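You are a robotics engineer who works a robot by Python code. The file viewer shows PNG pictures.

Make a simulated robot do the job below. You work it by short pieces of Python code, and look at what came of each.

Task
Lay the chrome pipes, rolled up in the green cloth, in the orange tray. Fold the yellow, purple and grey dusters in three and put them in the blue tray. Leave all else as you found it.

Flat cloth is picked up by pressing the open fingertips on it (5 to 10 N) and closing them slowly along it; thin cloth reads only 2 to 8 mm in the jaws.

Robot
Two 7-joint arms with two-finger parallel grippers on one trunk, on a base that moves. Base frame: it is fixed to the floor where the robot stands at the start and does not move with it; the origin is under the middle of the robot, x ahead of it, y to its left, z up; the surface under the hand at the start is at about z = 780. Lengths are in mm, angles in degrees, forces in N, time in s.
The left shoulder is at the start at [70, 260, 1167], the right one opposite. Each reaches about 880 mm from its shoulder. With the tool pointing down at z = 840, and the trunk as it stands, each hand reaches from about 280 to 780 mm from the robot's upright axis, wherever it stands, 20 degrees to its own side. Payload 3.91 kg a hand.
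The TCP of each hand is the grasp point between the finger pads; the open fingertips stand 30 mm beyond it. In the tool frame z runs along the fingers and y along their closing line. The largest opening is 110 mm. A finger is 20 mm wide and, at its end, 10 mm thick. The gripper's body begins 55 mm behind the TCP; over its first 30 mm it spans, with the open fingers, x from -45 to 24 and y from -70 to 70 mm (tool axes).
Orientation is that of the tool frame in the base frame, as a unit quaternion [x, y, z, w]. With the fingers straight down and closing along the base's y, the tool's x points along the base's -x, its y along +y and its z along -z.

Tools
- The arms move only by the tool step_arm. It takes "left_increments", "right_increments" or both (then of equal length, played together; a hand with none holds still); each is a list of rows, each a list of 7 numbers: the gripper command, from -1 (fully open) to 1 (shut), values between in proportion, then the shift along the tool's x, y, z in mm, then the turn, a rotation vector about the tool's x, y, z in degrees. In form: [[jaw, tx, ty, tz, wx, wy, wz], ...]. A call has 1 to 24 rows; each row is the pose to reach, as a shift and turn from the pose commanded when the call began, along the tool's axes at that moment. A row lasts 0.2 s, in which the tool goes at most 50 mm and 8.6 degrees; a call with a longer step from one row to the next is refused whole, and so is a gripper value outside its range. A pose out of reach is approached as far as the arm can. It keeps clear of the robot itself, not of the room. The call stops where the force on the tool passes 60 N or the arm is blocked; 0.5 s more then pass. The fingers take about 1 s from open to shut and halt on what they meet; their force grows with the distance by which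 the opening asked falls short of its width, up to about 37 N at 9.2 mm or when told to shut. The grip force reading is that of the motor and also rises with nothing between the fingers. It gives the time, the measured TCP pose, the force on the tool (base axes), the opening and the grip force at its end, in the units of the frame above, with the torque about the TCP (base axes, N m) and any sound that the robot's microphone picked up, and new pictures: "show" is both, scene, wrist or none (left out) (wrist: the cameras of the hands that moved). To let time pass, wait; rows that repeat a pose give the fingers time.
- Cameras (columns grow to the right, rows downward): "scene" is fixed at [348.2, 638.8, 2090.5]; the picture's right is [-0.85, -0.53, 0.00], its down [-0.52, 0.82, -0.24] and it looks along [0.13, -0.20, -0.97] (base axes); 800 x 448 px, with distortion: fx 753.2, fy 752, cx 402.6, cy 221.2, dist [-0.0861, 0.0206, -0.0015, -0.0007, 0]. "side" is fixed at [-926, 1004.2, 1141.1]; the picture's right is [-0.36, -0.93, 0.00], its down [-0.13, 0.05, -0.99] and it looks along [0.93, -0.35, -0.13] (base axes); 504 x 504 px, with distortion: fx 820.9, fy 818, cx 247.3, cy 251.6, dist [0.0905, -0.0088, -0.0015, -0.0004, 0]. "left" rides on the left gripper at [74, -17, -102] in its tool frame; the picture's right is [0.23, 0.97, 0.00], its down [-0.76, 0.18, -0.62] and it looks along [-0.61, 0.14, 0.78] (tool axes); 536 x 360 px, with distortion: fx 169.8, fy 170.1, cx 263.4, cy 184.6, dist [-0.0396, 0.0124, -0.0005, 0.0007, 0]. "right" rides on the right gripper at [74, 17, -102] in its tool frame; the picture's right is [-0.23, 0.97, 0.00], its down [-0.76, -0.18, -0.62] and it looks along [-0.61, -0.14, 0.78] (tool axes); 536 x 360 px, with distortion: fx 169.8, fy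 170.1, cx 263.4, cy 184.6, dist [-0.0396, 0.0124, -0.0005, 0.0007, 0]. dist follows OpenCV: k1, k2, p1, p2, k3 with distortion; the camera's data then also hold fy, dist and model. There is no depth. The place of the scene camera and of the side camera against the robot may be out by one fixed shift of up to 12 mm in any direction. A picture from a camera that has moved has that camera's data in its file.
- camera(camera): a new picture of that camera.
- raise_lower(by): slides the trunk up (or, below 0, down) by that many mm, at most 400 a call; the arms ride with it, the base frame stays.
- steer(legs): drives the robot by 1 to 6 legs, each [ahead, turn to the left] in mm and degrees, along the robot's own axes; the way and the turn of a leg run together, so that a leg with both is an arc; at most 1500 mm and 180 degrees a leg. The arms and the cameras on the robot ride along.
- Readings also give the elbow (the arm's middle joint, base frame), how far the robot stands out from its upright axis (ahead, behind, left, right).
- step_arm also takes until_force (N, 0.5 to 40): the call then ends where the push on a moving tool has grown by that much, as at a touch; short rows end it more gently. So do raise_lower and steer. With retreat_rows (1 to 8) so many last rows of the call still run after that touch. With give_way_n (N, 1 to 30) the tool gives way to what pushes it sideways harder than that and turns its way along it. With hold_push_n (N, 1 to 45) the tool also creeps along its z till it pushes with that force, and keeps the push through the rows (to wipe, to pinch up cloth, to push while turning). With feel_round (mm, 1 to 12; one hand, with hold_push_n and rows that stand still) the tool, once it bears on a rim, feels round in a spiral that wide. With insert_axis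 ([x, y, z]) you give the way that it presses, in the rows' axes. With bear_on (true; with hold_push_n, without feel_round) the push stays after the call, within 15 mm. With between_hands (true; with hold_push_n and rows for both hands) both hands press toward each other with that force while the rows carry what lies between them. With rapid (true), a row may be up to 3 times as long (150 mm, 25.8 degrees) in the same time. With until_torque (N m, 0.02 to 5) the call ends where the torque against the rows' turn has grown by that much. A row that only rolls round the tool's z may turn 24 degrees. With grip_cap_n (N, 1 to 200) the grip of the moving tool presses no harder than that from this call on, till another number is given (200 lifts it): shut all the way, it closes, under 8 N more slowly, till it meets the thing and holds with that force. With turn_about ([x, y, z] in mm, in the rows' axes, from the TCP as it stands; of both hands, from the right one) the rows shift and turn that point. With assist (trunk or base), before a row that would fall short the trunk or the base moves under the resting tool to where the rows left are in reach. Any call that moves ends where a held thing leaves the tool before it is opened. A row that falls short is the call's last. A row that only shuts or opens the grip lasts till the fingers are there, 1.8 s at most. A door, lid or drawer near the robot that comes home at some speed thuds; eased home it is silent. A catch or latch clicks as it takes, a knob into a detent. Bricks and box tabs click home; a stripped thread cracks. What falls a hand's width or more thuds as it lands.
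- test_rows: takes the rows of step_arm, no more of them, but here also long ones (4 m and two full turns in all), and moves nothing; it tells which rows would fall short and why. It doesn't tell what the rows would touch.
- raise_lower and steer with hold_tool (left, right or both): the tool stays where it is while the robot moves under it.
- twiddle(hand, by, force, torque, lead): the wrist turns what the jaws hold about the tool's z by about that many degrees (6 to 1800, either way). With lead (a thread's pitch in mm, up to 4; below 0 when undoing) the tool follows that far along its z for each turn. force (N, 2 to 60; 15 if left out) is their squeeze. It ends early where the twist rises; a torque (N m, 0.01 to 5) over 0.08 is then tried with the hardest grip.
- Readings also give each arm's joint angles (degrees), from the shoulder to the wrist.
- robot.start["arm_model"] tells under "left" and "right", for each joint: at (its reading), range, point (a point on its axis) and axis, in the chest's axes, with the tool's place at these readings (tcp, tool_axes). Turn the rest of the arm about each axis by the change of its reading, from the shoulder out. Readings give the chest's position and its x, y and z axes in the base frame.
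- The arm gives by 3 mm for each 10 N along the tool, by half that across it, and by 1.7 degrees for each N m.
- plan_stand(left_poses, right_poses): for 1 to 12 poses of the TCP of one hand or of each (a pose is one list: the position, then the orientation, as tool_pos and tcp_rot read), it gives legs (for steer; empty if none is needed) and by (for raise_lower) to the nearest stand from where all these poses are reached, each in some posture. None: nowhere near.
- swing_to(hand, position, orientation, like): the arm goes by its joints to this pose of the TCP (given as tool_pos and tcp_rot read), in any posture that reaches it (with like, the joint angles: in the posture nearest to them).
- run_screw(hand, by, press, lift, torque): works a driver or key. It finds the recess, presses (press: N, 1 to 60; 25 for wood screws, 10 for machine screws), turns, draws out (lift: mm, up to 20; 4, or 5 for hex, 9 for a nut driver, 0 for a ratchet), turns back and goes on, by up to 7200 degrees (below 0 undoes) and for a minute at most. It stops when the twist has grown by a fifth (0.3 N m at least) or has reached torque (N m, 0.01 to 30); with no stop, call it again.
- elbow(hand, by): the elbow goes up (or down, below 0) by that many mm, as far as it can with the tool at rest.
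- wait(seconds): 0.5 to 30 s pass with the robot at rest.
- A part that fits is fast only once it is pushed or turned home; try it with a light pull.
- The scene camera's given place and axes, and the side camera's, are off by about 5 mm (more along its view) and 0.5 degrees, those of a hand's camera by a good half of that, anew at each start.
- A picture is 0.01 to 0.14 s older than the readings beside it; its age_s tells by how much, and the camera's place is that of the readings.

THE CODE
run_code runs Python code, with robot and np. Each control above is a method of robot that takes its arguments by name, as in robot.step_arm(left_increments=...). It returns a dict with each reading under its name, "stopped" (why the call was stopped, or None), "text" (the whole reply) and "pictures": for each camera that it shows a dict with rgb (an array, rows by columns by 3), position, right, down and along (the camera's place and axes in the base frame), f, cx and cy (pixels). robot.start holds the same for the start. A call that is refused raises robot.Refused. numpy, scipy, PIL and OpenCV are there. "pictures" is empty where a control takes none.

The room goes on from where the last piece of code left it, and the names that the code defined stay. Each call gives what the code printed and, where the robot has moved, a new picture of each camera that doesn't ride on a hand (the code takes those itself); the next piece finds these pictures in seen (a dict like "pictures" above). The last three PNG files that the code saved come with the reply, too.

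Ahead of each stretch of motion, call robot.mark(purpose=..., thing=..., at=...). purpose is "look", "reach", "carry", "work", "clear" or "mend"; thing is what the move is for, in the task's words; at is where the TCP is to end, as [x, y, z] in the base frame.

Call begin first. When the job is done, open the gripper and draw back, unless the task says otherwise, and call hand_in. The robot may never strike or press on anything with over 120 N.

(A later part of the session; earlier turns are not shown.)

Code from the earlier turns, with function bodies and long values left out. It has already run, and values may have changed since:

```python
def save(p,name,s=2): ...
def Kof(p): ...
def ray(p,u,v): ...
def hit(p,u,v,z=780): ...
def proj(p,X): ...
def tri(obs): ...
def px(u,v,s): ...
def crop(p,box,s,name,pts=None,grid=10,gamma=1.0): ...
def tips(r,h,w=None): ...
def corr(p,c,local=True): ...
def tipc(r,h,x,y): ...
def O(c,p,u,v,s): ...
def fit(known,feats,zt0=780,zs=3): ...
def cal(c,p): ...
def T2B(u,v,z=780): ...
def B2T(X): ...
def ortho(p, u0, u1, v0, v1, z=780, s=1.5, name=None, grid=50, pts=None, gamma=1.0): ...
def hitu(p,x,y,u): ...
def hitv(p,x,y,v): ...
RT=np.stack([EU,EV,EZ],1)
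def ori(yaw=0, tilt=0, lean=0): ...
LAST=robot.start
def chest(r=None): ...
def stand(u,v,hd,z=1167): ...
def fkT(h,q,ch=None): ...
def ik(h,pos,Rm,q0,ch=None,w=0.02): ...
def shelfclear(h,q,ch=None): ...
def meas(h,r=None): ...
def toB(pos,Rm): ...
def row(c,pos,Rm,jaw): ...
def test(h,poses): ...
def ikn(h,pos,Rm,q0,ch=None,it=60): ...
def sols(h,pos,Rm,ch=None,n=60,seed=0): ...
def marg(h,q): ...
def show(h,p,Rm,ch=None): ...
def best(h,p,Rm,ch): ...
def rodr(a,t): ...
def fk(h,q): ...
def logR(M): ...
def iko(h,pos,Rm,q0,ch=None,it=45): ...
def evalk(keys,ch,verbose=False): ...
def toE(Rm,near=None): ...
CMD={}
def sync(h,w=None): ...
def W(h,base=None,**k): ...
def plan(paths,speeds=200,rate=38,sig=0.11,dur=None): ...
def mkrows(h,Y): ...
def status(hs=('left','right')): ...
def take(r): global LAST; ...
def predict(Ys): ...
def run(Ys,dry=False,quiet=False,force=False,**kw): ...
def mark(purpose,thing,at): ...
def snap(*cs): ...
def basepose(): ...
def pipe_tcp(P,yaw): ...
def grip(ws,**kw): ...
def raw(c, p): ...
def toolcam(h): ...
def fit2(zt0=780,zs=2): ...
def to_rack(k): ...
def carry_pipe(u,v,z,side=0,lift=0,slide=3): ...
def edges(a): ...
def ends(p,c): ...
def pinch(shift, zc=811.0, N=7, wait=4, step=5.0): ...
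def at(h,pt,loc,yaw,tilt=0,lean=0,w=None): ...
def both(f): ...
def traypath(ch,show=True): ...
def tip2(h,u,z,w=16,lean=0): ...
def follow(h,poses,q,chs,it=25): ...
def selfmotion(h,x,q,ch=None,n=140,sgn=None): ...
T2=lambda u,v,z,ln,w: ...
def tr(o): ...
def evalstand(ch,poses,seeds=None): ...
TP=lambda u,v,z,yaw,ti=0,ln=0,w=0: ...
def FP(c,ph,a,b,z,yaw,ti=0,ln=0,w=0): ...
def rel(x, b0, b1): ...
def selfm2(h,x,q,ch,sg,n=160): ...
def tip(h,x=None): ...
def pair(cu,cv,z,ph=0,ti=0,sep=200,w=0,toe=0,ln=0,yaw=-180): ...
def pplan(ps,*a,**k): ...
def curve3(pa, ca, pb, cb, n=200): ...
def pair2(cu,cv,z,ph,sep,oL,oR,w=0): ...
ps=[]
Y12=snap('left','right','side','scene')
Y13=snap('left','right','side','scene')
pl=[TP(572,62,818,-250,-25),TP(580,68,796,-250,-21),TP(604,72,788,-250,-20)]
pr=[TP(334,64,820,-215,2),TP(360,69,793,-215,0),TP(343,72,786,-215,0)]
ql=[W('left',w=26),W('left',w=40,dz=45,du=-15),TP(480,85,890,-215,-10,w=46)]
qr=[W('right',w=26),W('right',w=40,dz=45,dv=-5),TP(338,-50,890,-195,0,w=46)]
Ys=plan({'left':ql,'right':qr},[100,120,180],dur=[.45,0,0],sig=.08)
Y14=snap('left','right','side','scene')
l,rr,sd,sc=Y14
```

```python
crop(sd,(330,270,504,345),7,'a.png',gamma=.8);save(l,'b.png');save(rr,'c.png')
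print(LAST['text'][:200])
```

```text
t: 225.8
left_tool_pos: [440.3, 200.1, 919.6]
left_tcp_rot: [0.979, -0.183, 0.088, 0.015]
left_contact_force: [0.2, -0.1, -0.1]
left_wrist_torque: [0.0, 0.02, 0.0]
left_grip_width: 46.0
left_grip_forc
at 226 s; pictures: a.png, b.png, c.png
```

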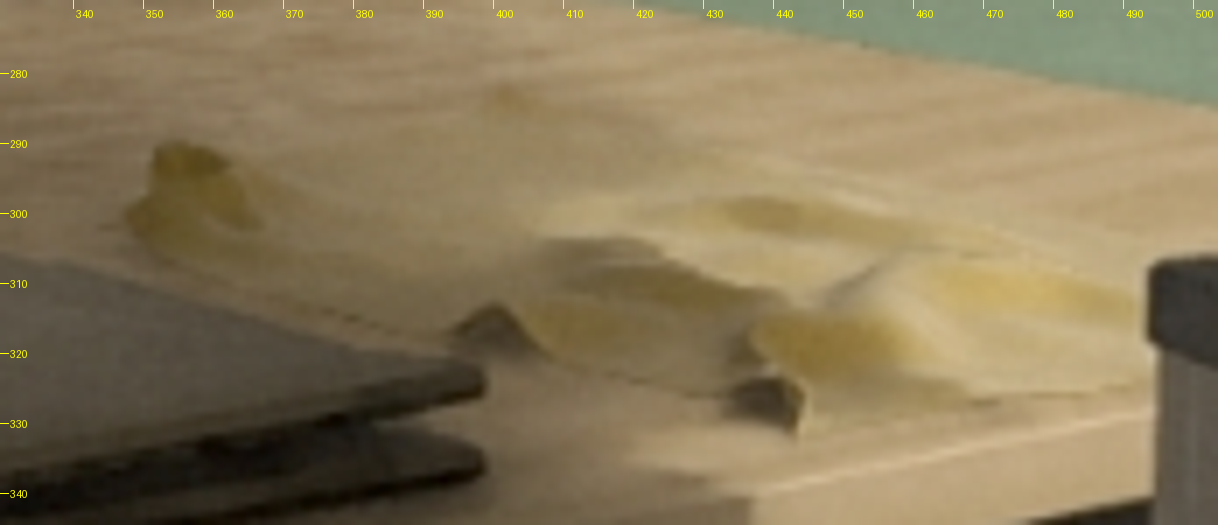

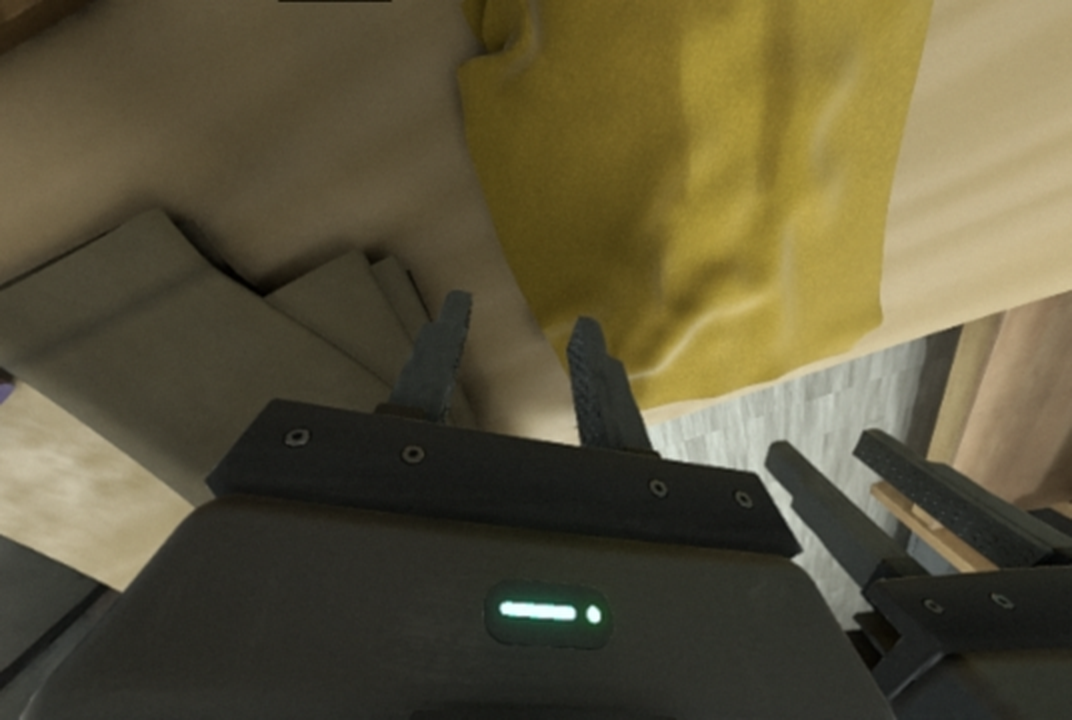

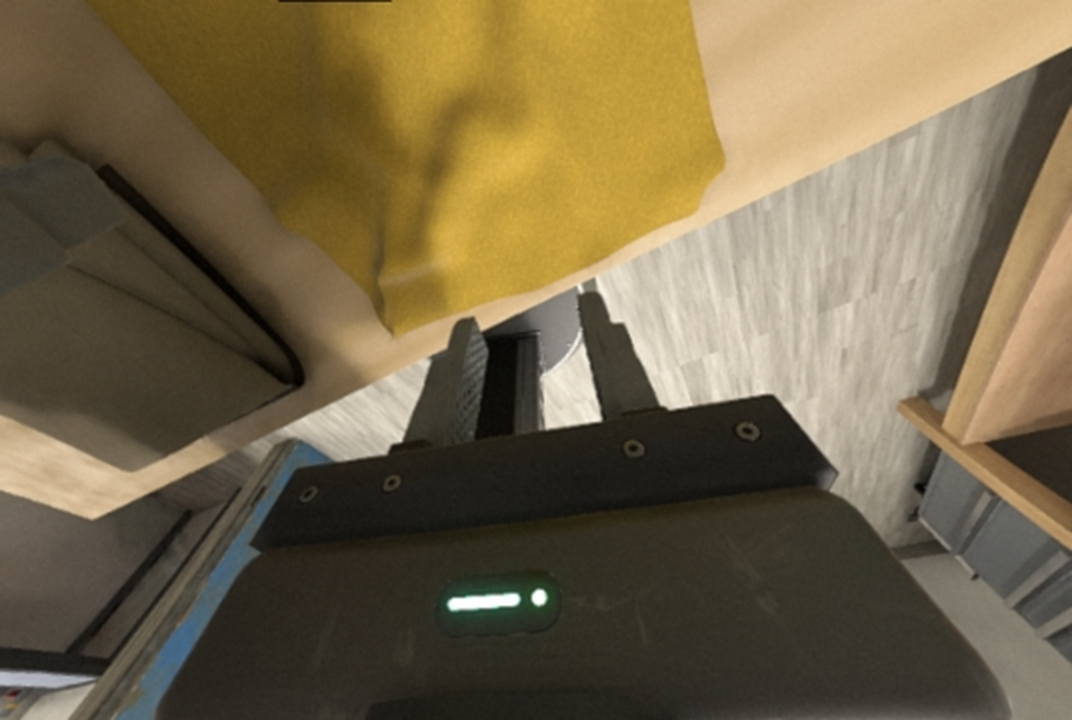

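```python
TL=np.array([325,59,815,-185,0,0,42.]);TR=np.array([310,-142,815,-180,0,0,42.])
Ys=plan({'left':[W('left',TL,z=850,du=12),TL],'right':[W('right',TR,z=850,dv=8),TR]},[180,70])
run(Ys,dry=True)
mark('reach','yellow duster',TL);run(Ys)
Y15=snap('left','right','side','scene');l,rr,sd,sc=Y15
crop(l,(170,70,370,210),5,'a.png',gamma=.8);crop(rr,(160,70,360,210),5,'b.png',gamma=.8);ortho(sc,280,720,-200,160,781,2.2,'c.png',grid=20,gamma=.8)
```

```text
predict left 9 rows; shelf (95, 'upper') (110, 'upper') margin 8 end q [  80.  -15. -118.  105.  -68.  -16.   44.]
 predict right 9 rows; shelf (289, 'fore') (289, 'fore') margin 10 end q [  82.   33. -123.  124.  -62.  -26.  -24.]
  every row is in reach
left at [324.9  59.  814.8] [-185.     0.1   -0. ] w 40.0 gf 0.1 F [ 0.2 -0.   0. ] q [80, -15, -118, 105, -68, -16, 44] shelf (137, 'upper')
right at [ 310.  -142.2  814.4] [-180.     0.1   -0.2] w 41.6 gf 0.1 F [-0.1  0.2 -0.1] q [85, 32, -126, 125, -58, -25, -23] shelf (310, 'j5')
at 228 s; pictures: scene, side, a.png, b.png, c.png
```

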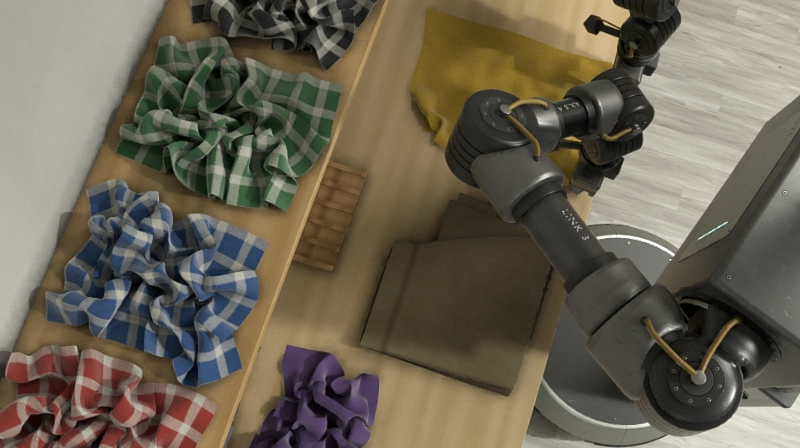

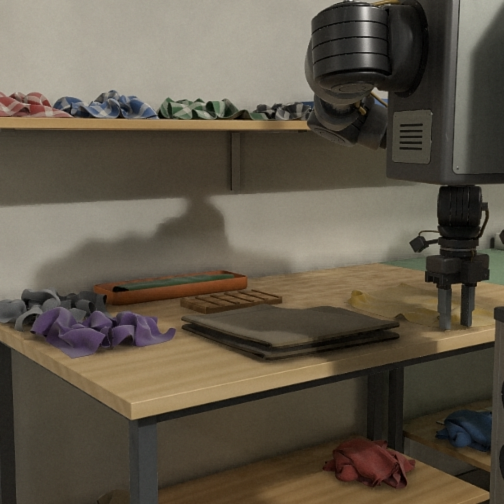

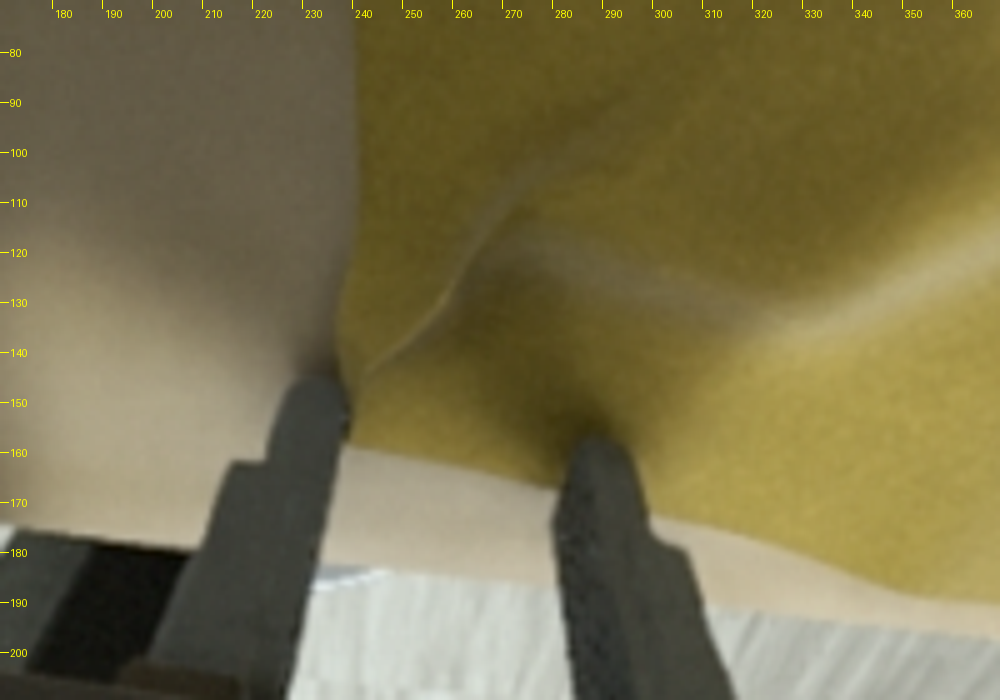

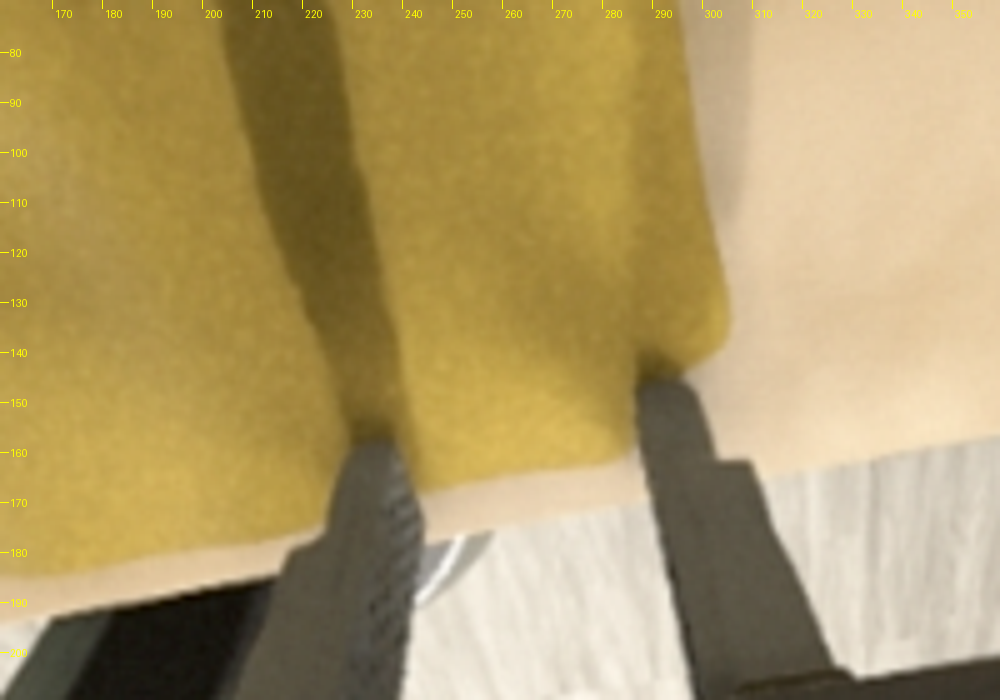

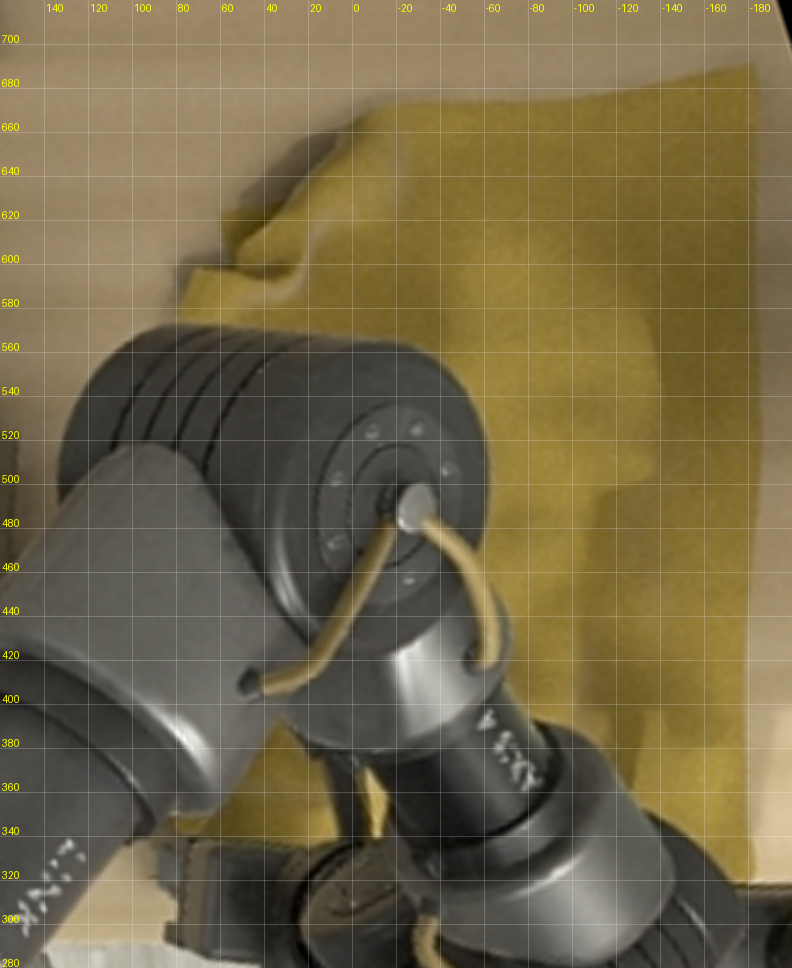

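```python
def pinch2(corr,shift,zc=811.3,N=8,wait=3,n=8,zs=None):
    Ys={}
    for h,d in shift.items():
        c=W(h,du=corr[h][0],dv=corr[h][1]);z=zc if zs is None else zs[h];Y=[W(h,c,dz=1),W(h,c,dz=-1)]
        for i in range(wait): Y.append(W(h,c,z=z))
        for i in range(1,n+1): Y.append(W(h,c,z=z,du=d[0]*i/n,dv=d[1]*i/n,w=c[6]*(1-i/n)))
        Y+= [Y[-1].copy(),Y[-1].copy()]
        Ys[h]=np.array(Y)
    o={h:Ys[h][-1][3:6].copy() for h in Ys}
    r=run(Ys,hold_push_n=N)
    for h in shift:
        CMD[h][6]=0;CMD[h][:3]+=ori(*CMD[h][3:6])[:,2]*0.25*LAST[h+'_contact_force'][2]
    print('t',LAST['t']);return r
mark('reach','yellow duster',TL)
pinch2({'left':(3,-6),'right':(4,6)},{'left':(-1,-17),'right':(0,17)})
Y16=snap('left','right','side');l,rr,sd=Y16
crop(l,(170,70,370,210),5,'a.png',gamma=.8);crop(rr,(160,70,360,210),5,'b.png',gamma=.8)
```

```text
left at [327.   36.9 811.7] [-185.    -0.1   -0.3] w 0.0 gf 27.6 F [0.4 1.7 8.2] q [80, -17, -117, 100, -68, -14, 41] shelf (148, 'upper')
right at [ 314.2 -119.8  811.5] [-180.    -0.3    0. ] w 0.0 gf 19.9 F [-0.3 -2.3  8. ] q [83, 28, -126, 124, -60, -26, -19] shelf (305, 'fore')
t 231.5
at 232 s; pictures: scene, side, a.png, b.png
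```

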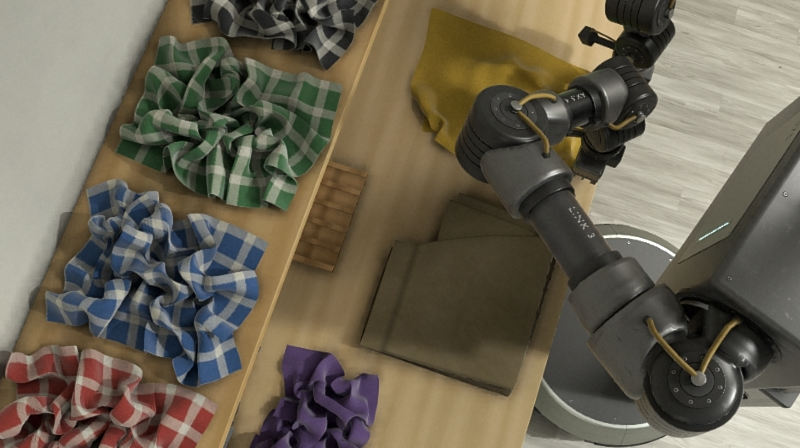

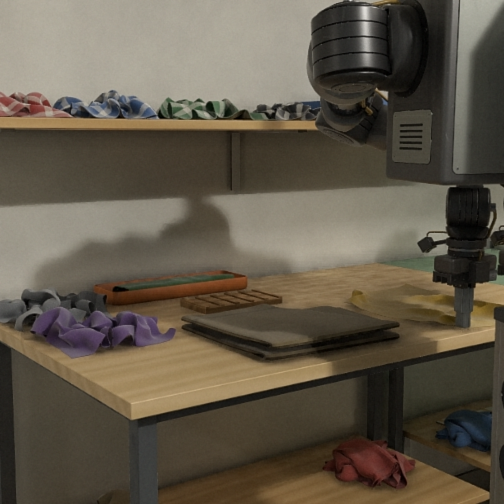

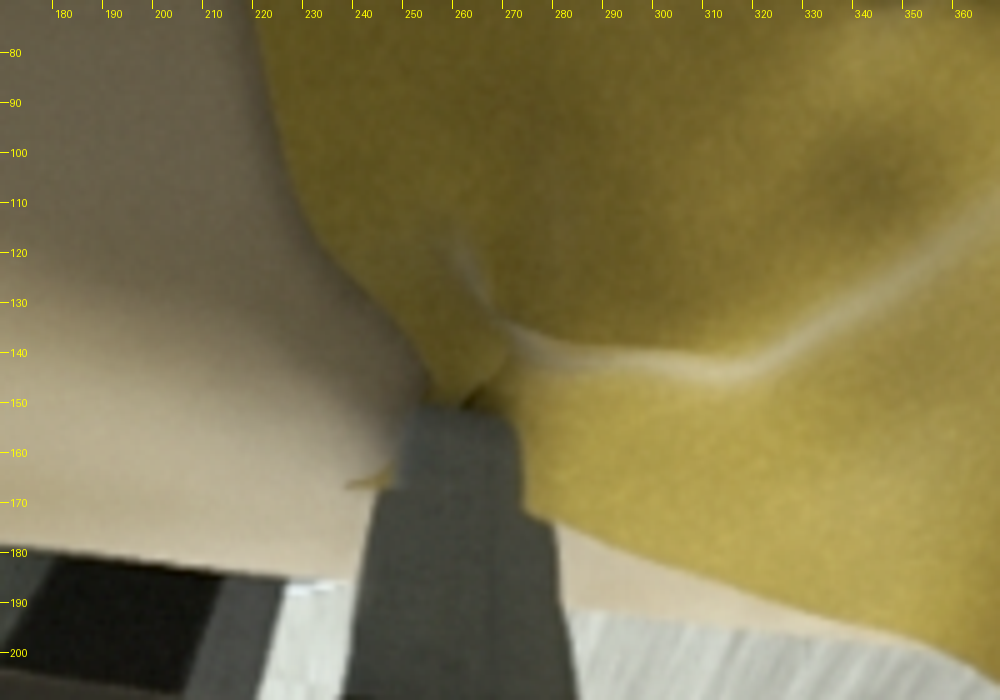

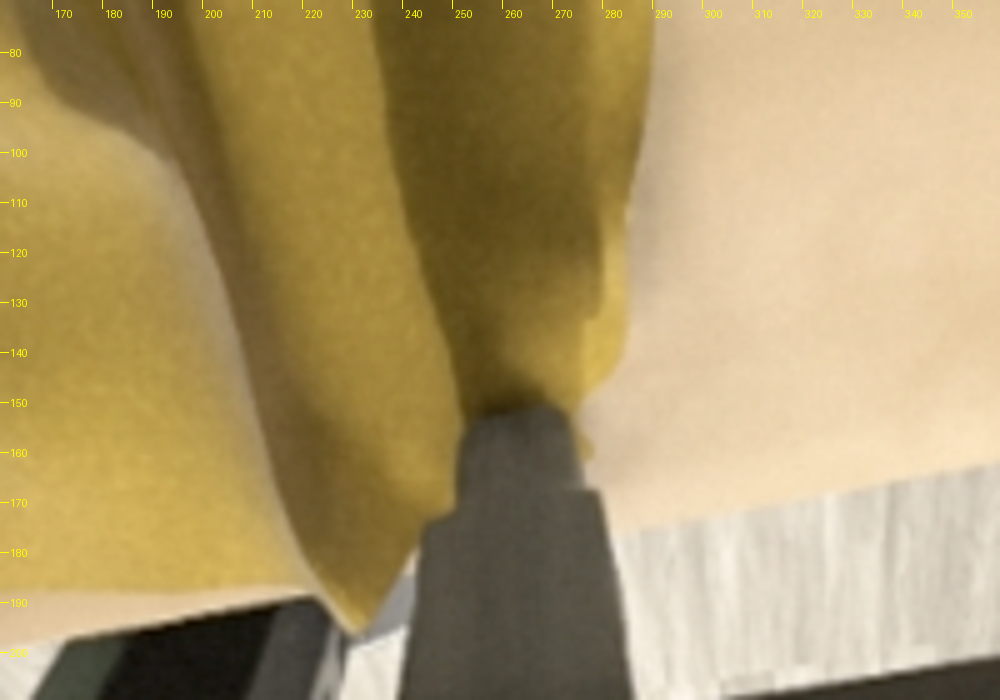

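```python
T={'left':W('left',dv=38,du=-8,yaw=-183),'right':W('right',dv=-38,du=2)}
mark('mend','yellow duster',T['left'])
run(plan({h:[T[h]] for h in T},55,sig=.05),quiet=True);status()
Y17=snap('left','right','side');l,rr,sd=Y17
ortho(l,285,400,-40,120,782,6,'a.png',grid=10,gamma=.7)
ortho(rr,285,400,-200,-40,782,6,'b.png',grid=10,gamma=.7)
```

```text
left at [318.   72.6 811.7] [-183.4   -0.3    0.1] w 0.0 gf 27.9 F [ 0.3 -2.8  8.2] q [79, -14, -118, 108, -69, -18, 48] shelf (138, 'upper')
right at [ 315.6 -155.9  811.5] [-179.9   -0.3   -0.4] w 0.0 gf 19.8 F [-0.4  2.9  8.6] q [84, 35, -126, 122, -58, -24, -28] shelf (308, 'fore')
at 233 s; pictures: scene, side, a.png, b.png
```

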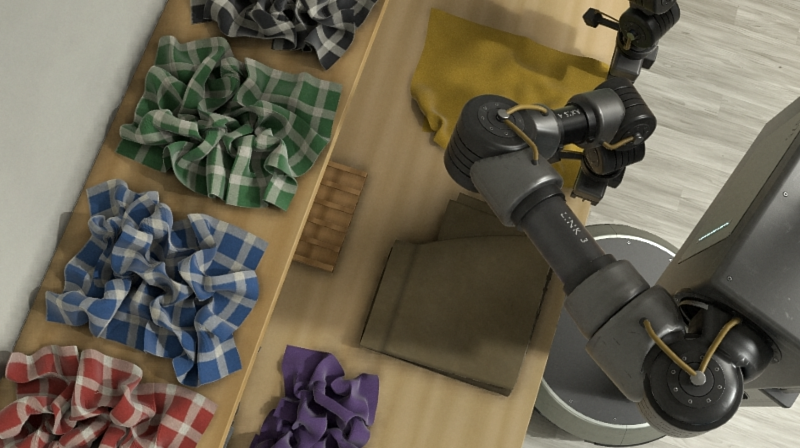

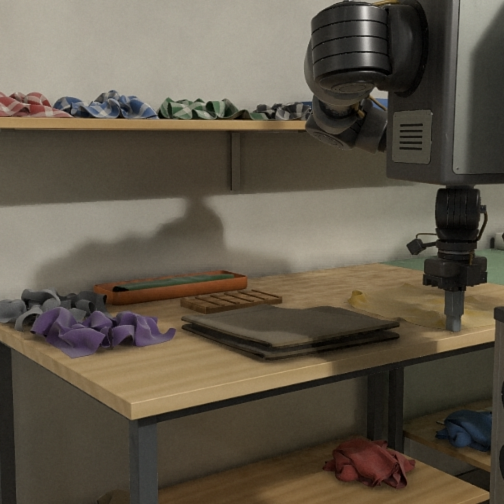

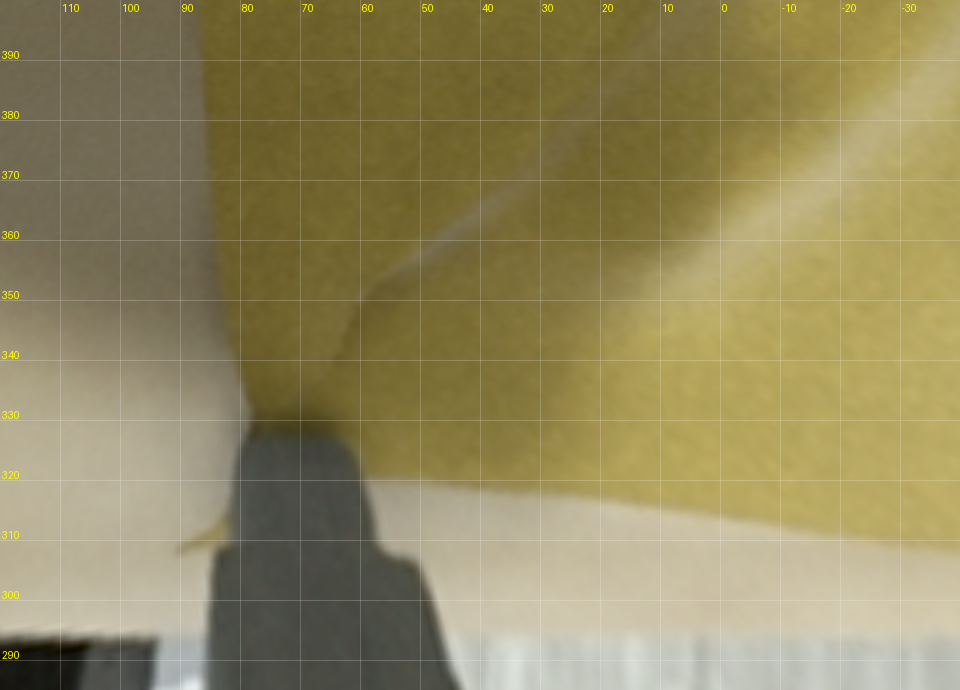

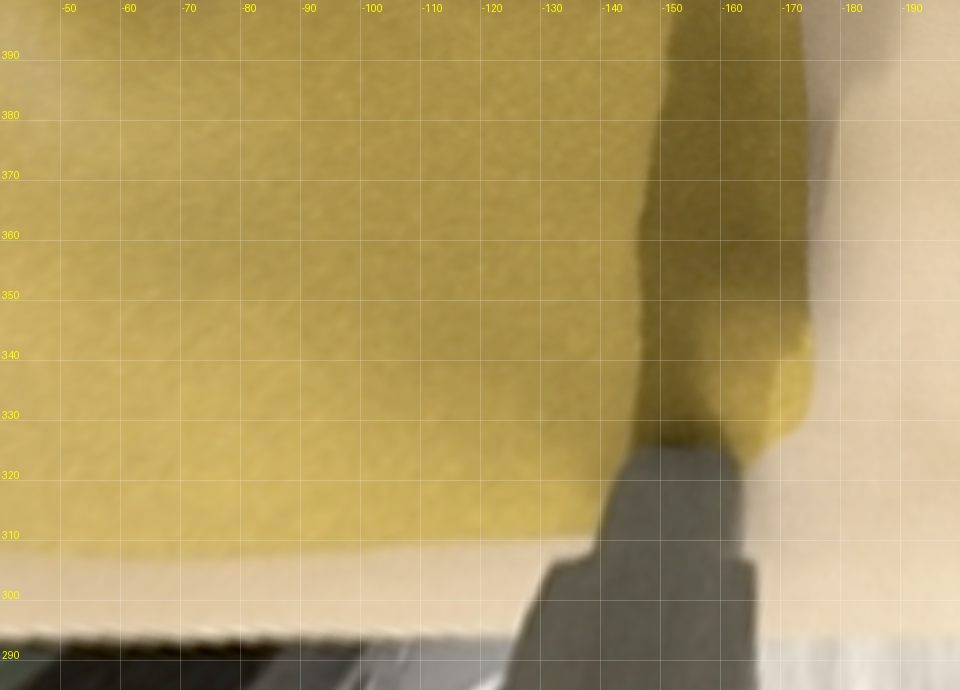

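```python
def tq(h):
    return (RT.T@np.array(LAST[h+'_wrist_torque'])).round(3),(RT.T@np.array(LAST[h+'_contact_force'])).round(1)
TL=np.array([325,36,815,-185,0,0,68.]);TR=np.array([317,-119,815,-180,0,0,68.])
Ys=plan({'left':[W('left',z=820,tilt=0,lean=0),W('left',TL,z=821),TL],'right':[W('right',z=820,tilt=0,lean=0),W('right',TR,z=821),TR]},[50,60,40],dur=[0,.7,0],sig=.06)
mark('mend','yellow duster',TL);run(Ys)
print([tq(h) for h in CMD]);T0={h:tq(h) for h in CMD}
def press(hs,N=8,n=4,zc=811.3):
    Ys={h:np.array([W(h,z=zc,du=0.01*i) for i in range(n)]) for h in hs}
    run(Ys,hold_push_n=N)
    for h in hs: CMD[h][:3]+=ori(*CMD[h][3:6])[:,2]*0.25*LAST[h+'_contact_force'][2]
for h in CMD: sync(h)
press(['left','right'])
print([tq(h) for h in CMD])
Y18=snap('left','right','side');l,rr,sd=Y18
crop(l,(170,70,370,210),5,'a.png',gamma=.8);crop(rr,(160,70,360,210),5,'b.png',gamma=.8)
```

```text
left at [325.3  34.8 815. ] [-185.     0.1   -0. ] w 68.1 gf 0.1 F [-0.1  0.  -0.1] q [79, -17, -116, 100, -69, -14, 42] shelf (147, 'upper')
right at [ 316.9 -117.8  814.6] [-179.9    0.3   -0.2] w 68.1 gf 0.1 F [0.2 0.3 0.1] q [83, 28, -124, 124, -61, -25, -19] shelf (301, 'fore')
[(array([-0.,  0.,  0.]), array([-0.1,  0. , -0.1])), (array([-0.,  0.,  0.]), array([0.2, 0.3, 0.1]))]
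left at [324.9  34.9 811.6] [-185.    -0.    -0.2] w 67.9 gf 0.1 F [ 1.4 -0.2  9.5] q [79, -17, -117, 99, -69, -14, 41] shelf (150, 'upper')
right at [ 317.  -117.8  811.5] [-179.9    0.1    0.1] w 68.1 gf 0.4 F [-0.4 -0.6  9.2] q [83, 28, -124, 124, -61, -25, -19] shelf (302, 'fore')
[(array([ 0.2, -0. , -0. ]), array([ 1.4, -0.2,  9.5])), (array([-0.2, -0. , -0. ]), array([-0.4, -0.6,  9.2]))]
at 236 s; pictures: scene, side, a.png, b.png
```

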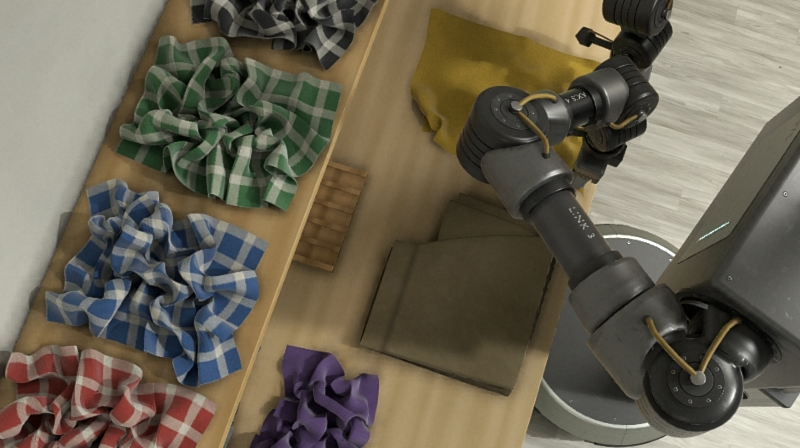

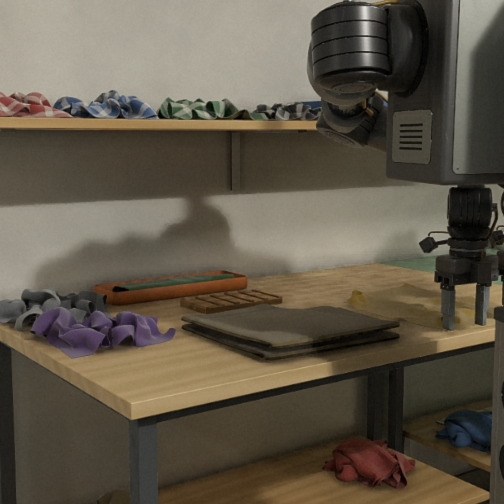

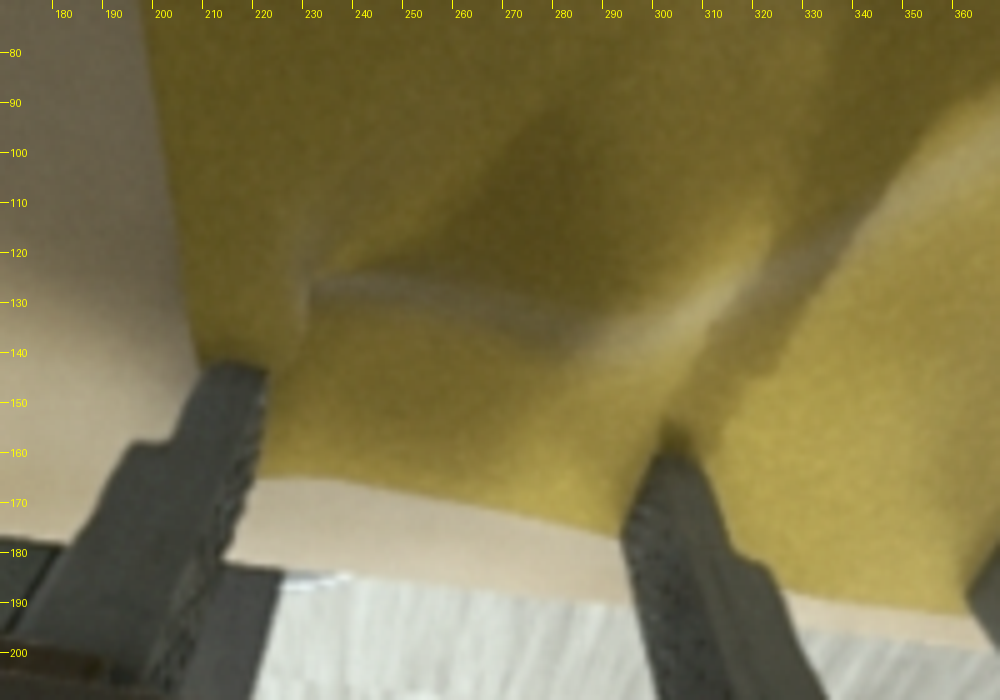

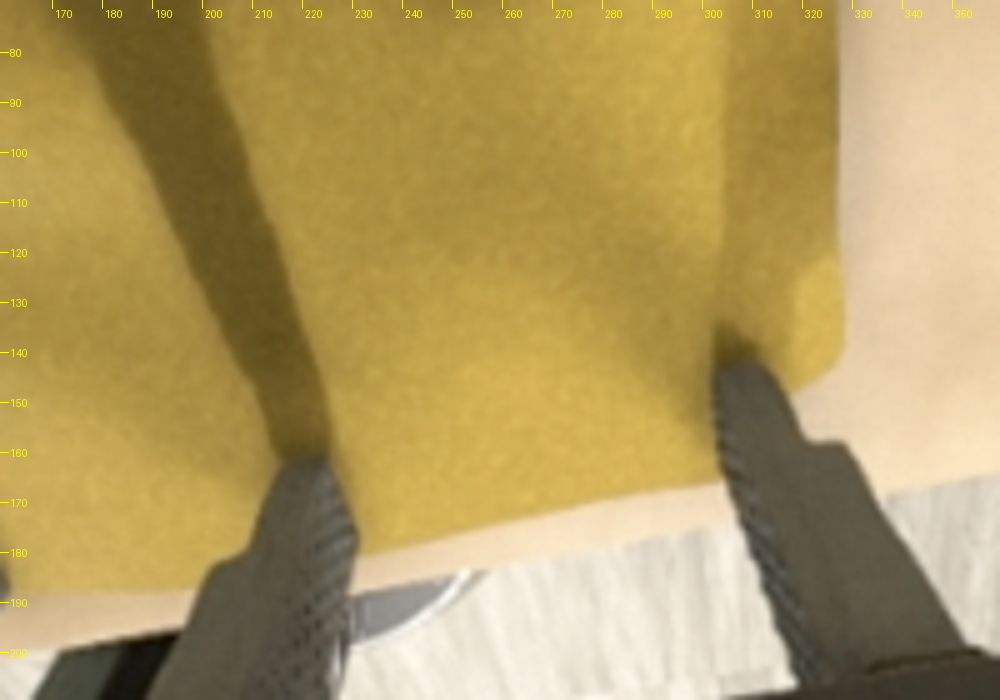

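```python
np.set_printoptions(precision=2,suppress=True)
print([tq(h) for h in CMD])
def close2(shift,dlean,N=8,n=12,pre=2):
    Ys={}
    for h,d in shift.items():
        c=W(h,dlean=dlean[h]);Y=[W(h,c,du=0.02*i) for i in range(pre)]
        for i in range(1,n+1): Y.append(W(h,c,du=d[0]*i/n,dv=d[1]*i/n,w=c[6]*(1-i/n)))
        Y+= [Y[-1].copy(),Y[-1].copy()]
        Ys[h]=np.array(Y)
    r=run(Ys,hold_push_n=N)
    for h in shift:
        CMD[h][6]=0;CMD[h][:3]+=ori(*CMD[h][3:6])[:,2]*0.25*LAST[h+'_contact_force'][2]
    print('t',LAST['t'],[tq(h) for h in shift]);return r
close2({'left':(-1,-10),'right':(0,10)},{'left':-.35,'right':.35})
Y19=snap('left','right','side');l,rr,sd=Y19
crop(l,(170,70,370,210),5,'a.png',gamma=.8);crop(rr,(160,70,360,210),5,'b.png',gamma=.8);crop(sd,(400,280,504,350),9,'c.png',gamma=.8)
```

```text
[(array([ 0.18, -0.05, -0.02]), array([ 1.4, -0.2,  9.5])), (array([-0.17, -0.  , -0.02]), array([-0.4, -0.6,  9.2]))]
left at [323.44  25.58 812.  ] [-184.97   -0.03   -0.34] w 0.0 gf 21.5 F [1.46 0.05 7.9 ] q [79, -18, -116, 97, -69, -13, 41] shelf (155, 'upper')
right at [ 316.99 -108.6   813.  ] [-180.13    0.11   -0.01] w 8.1 gf 8.8 F [-0.14 -0.58  8.2 ] q [83, 26, -124, 124, -61, -25, -17] shelf (301, 'fore')
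t 246.5 [(array([ 0.02, -0.04,  0.  ]), array([1.5, 0.1, 7.9])), (array([ 0.02, -0.01,  0.01]), array([-0.1, -0.6,  8.2]))]
at 247 s; pictures: scene, side, a.png, b.png, c.png
```

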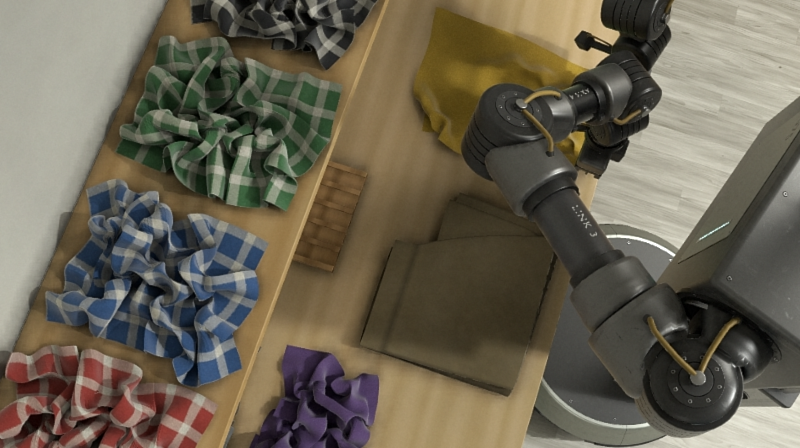

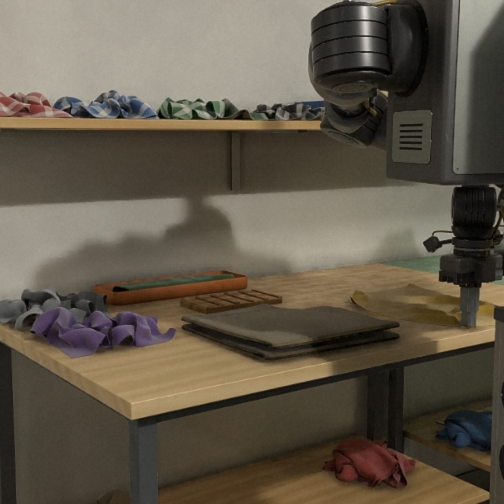

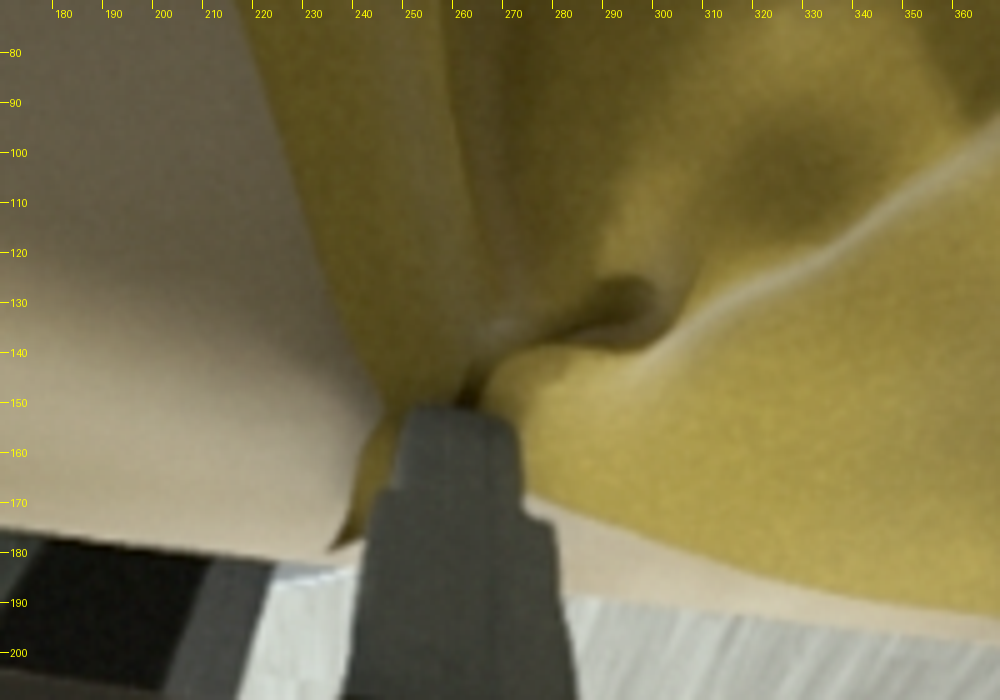

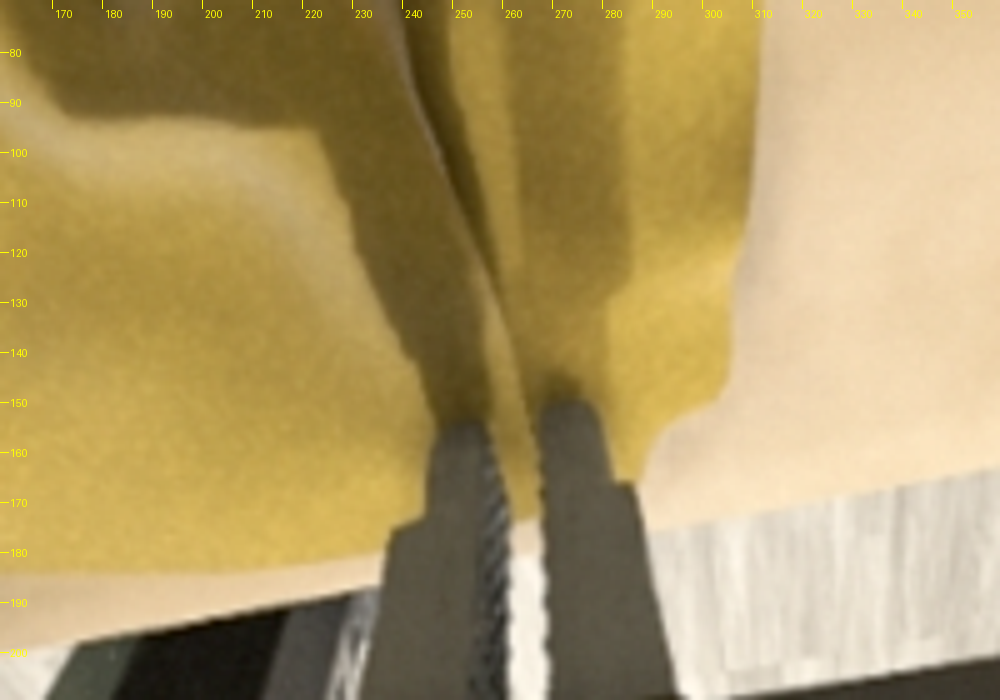

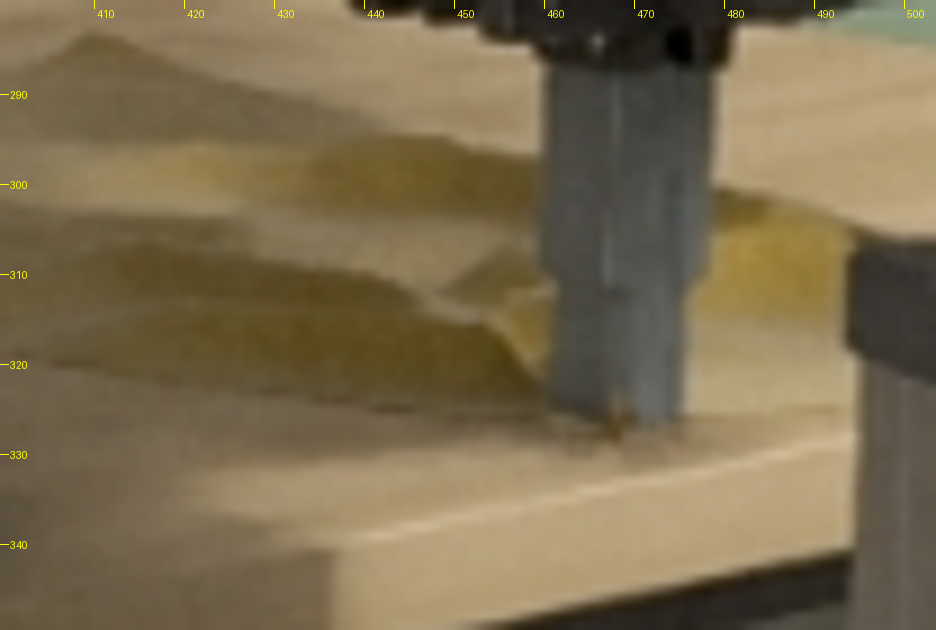

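```python
Ys=plan({'left':[W('left',z=840,du=6,dv=6)],'right':[W('right',z=840,du=6,dv=-6)]},60,sig=.07)
mark('work','yellow duster',Ys['left'][-1])
run(Ys)
Y20=snap('left','right','side');l,rr,sd=Y20
crop(l,(170,70,370,210),5,'a.png',gamma=.8);crop(rr,(160,70,360,210),5,'b.png',gamma=.8);crop(sd,(400,280,504,350),9,'c.png',gamma=.8)
```

```text
STOPPED stopped in row 4 (right hand): the held thing left the tool; the commanded pose is now the measured one
left at [329.32  31.03 838.7 ] [-184.97    0.09   -0.35] w 0.0 gf 21.9 F [ 0.19 -0.05 -0.2 ] q [82, -17, -114, 102, -71, -12, 43] shelf (144, 'upper')
right at [ 323.04 -114.53  839.  ] [-180.13    0.23   -0.03] w 0.0 gf 19.7 F [ 0.02  0.1  -0.2 ] q [86, 27, -122, 127, -63, -22, -15] shelf (294, 'j5')
at 248 s; pictures: scene, side, a.png, b.png, c.png
```

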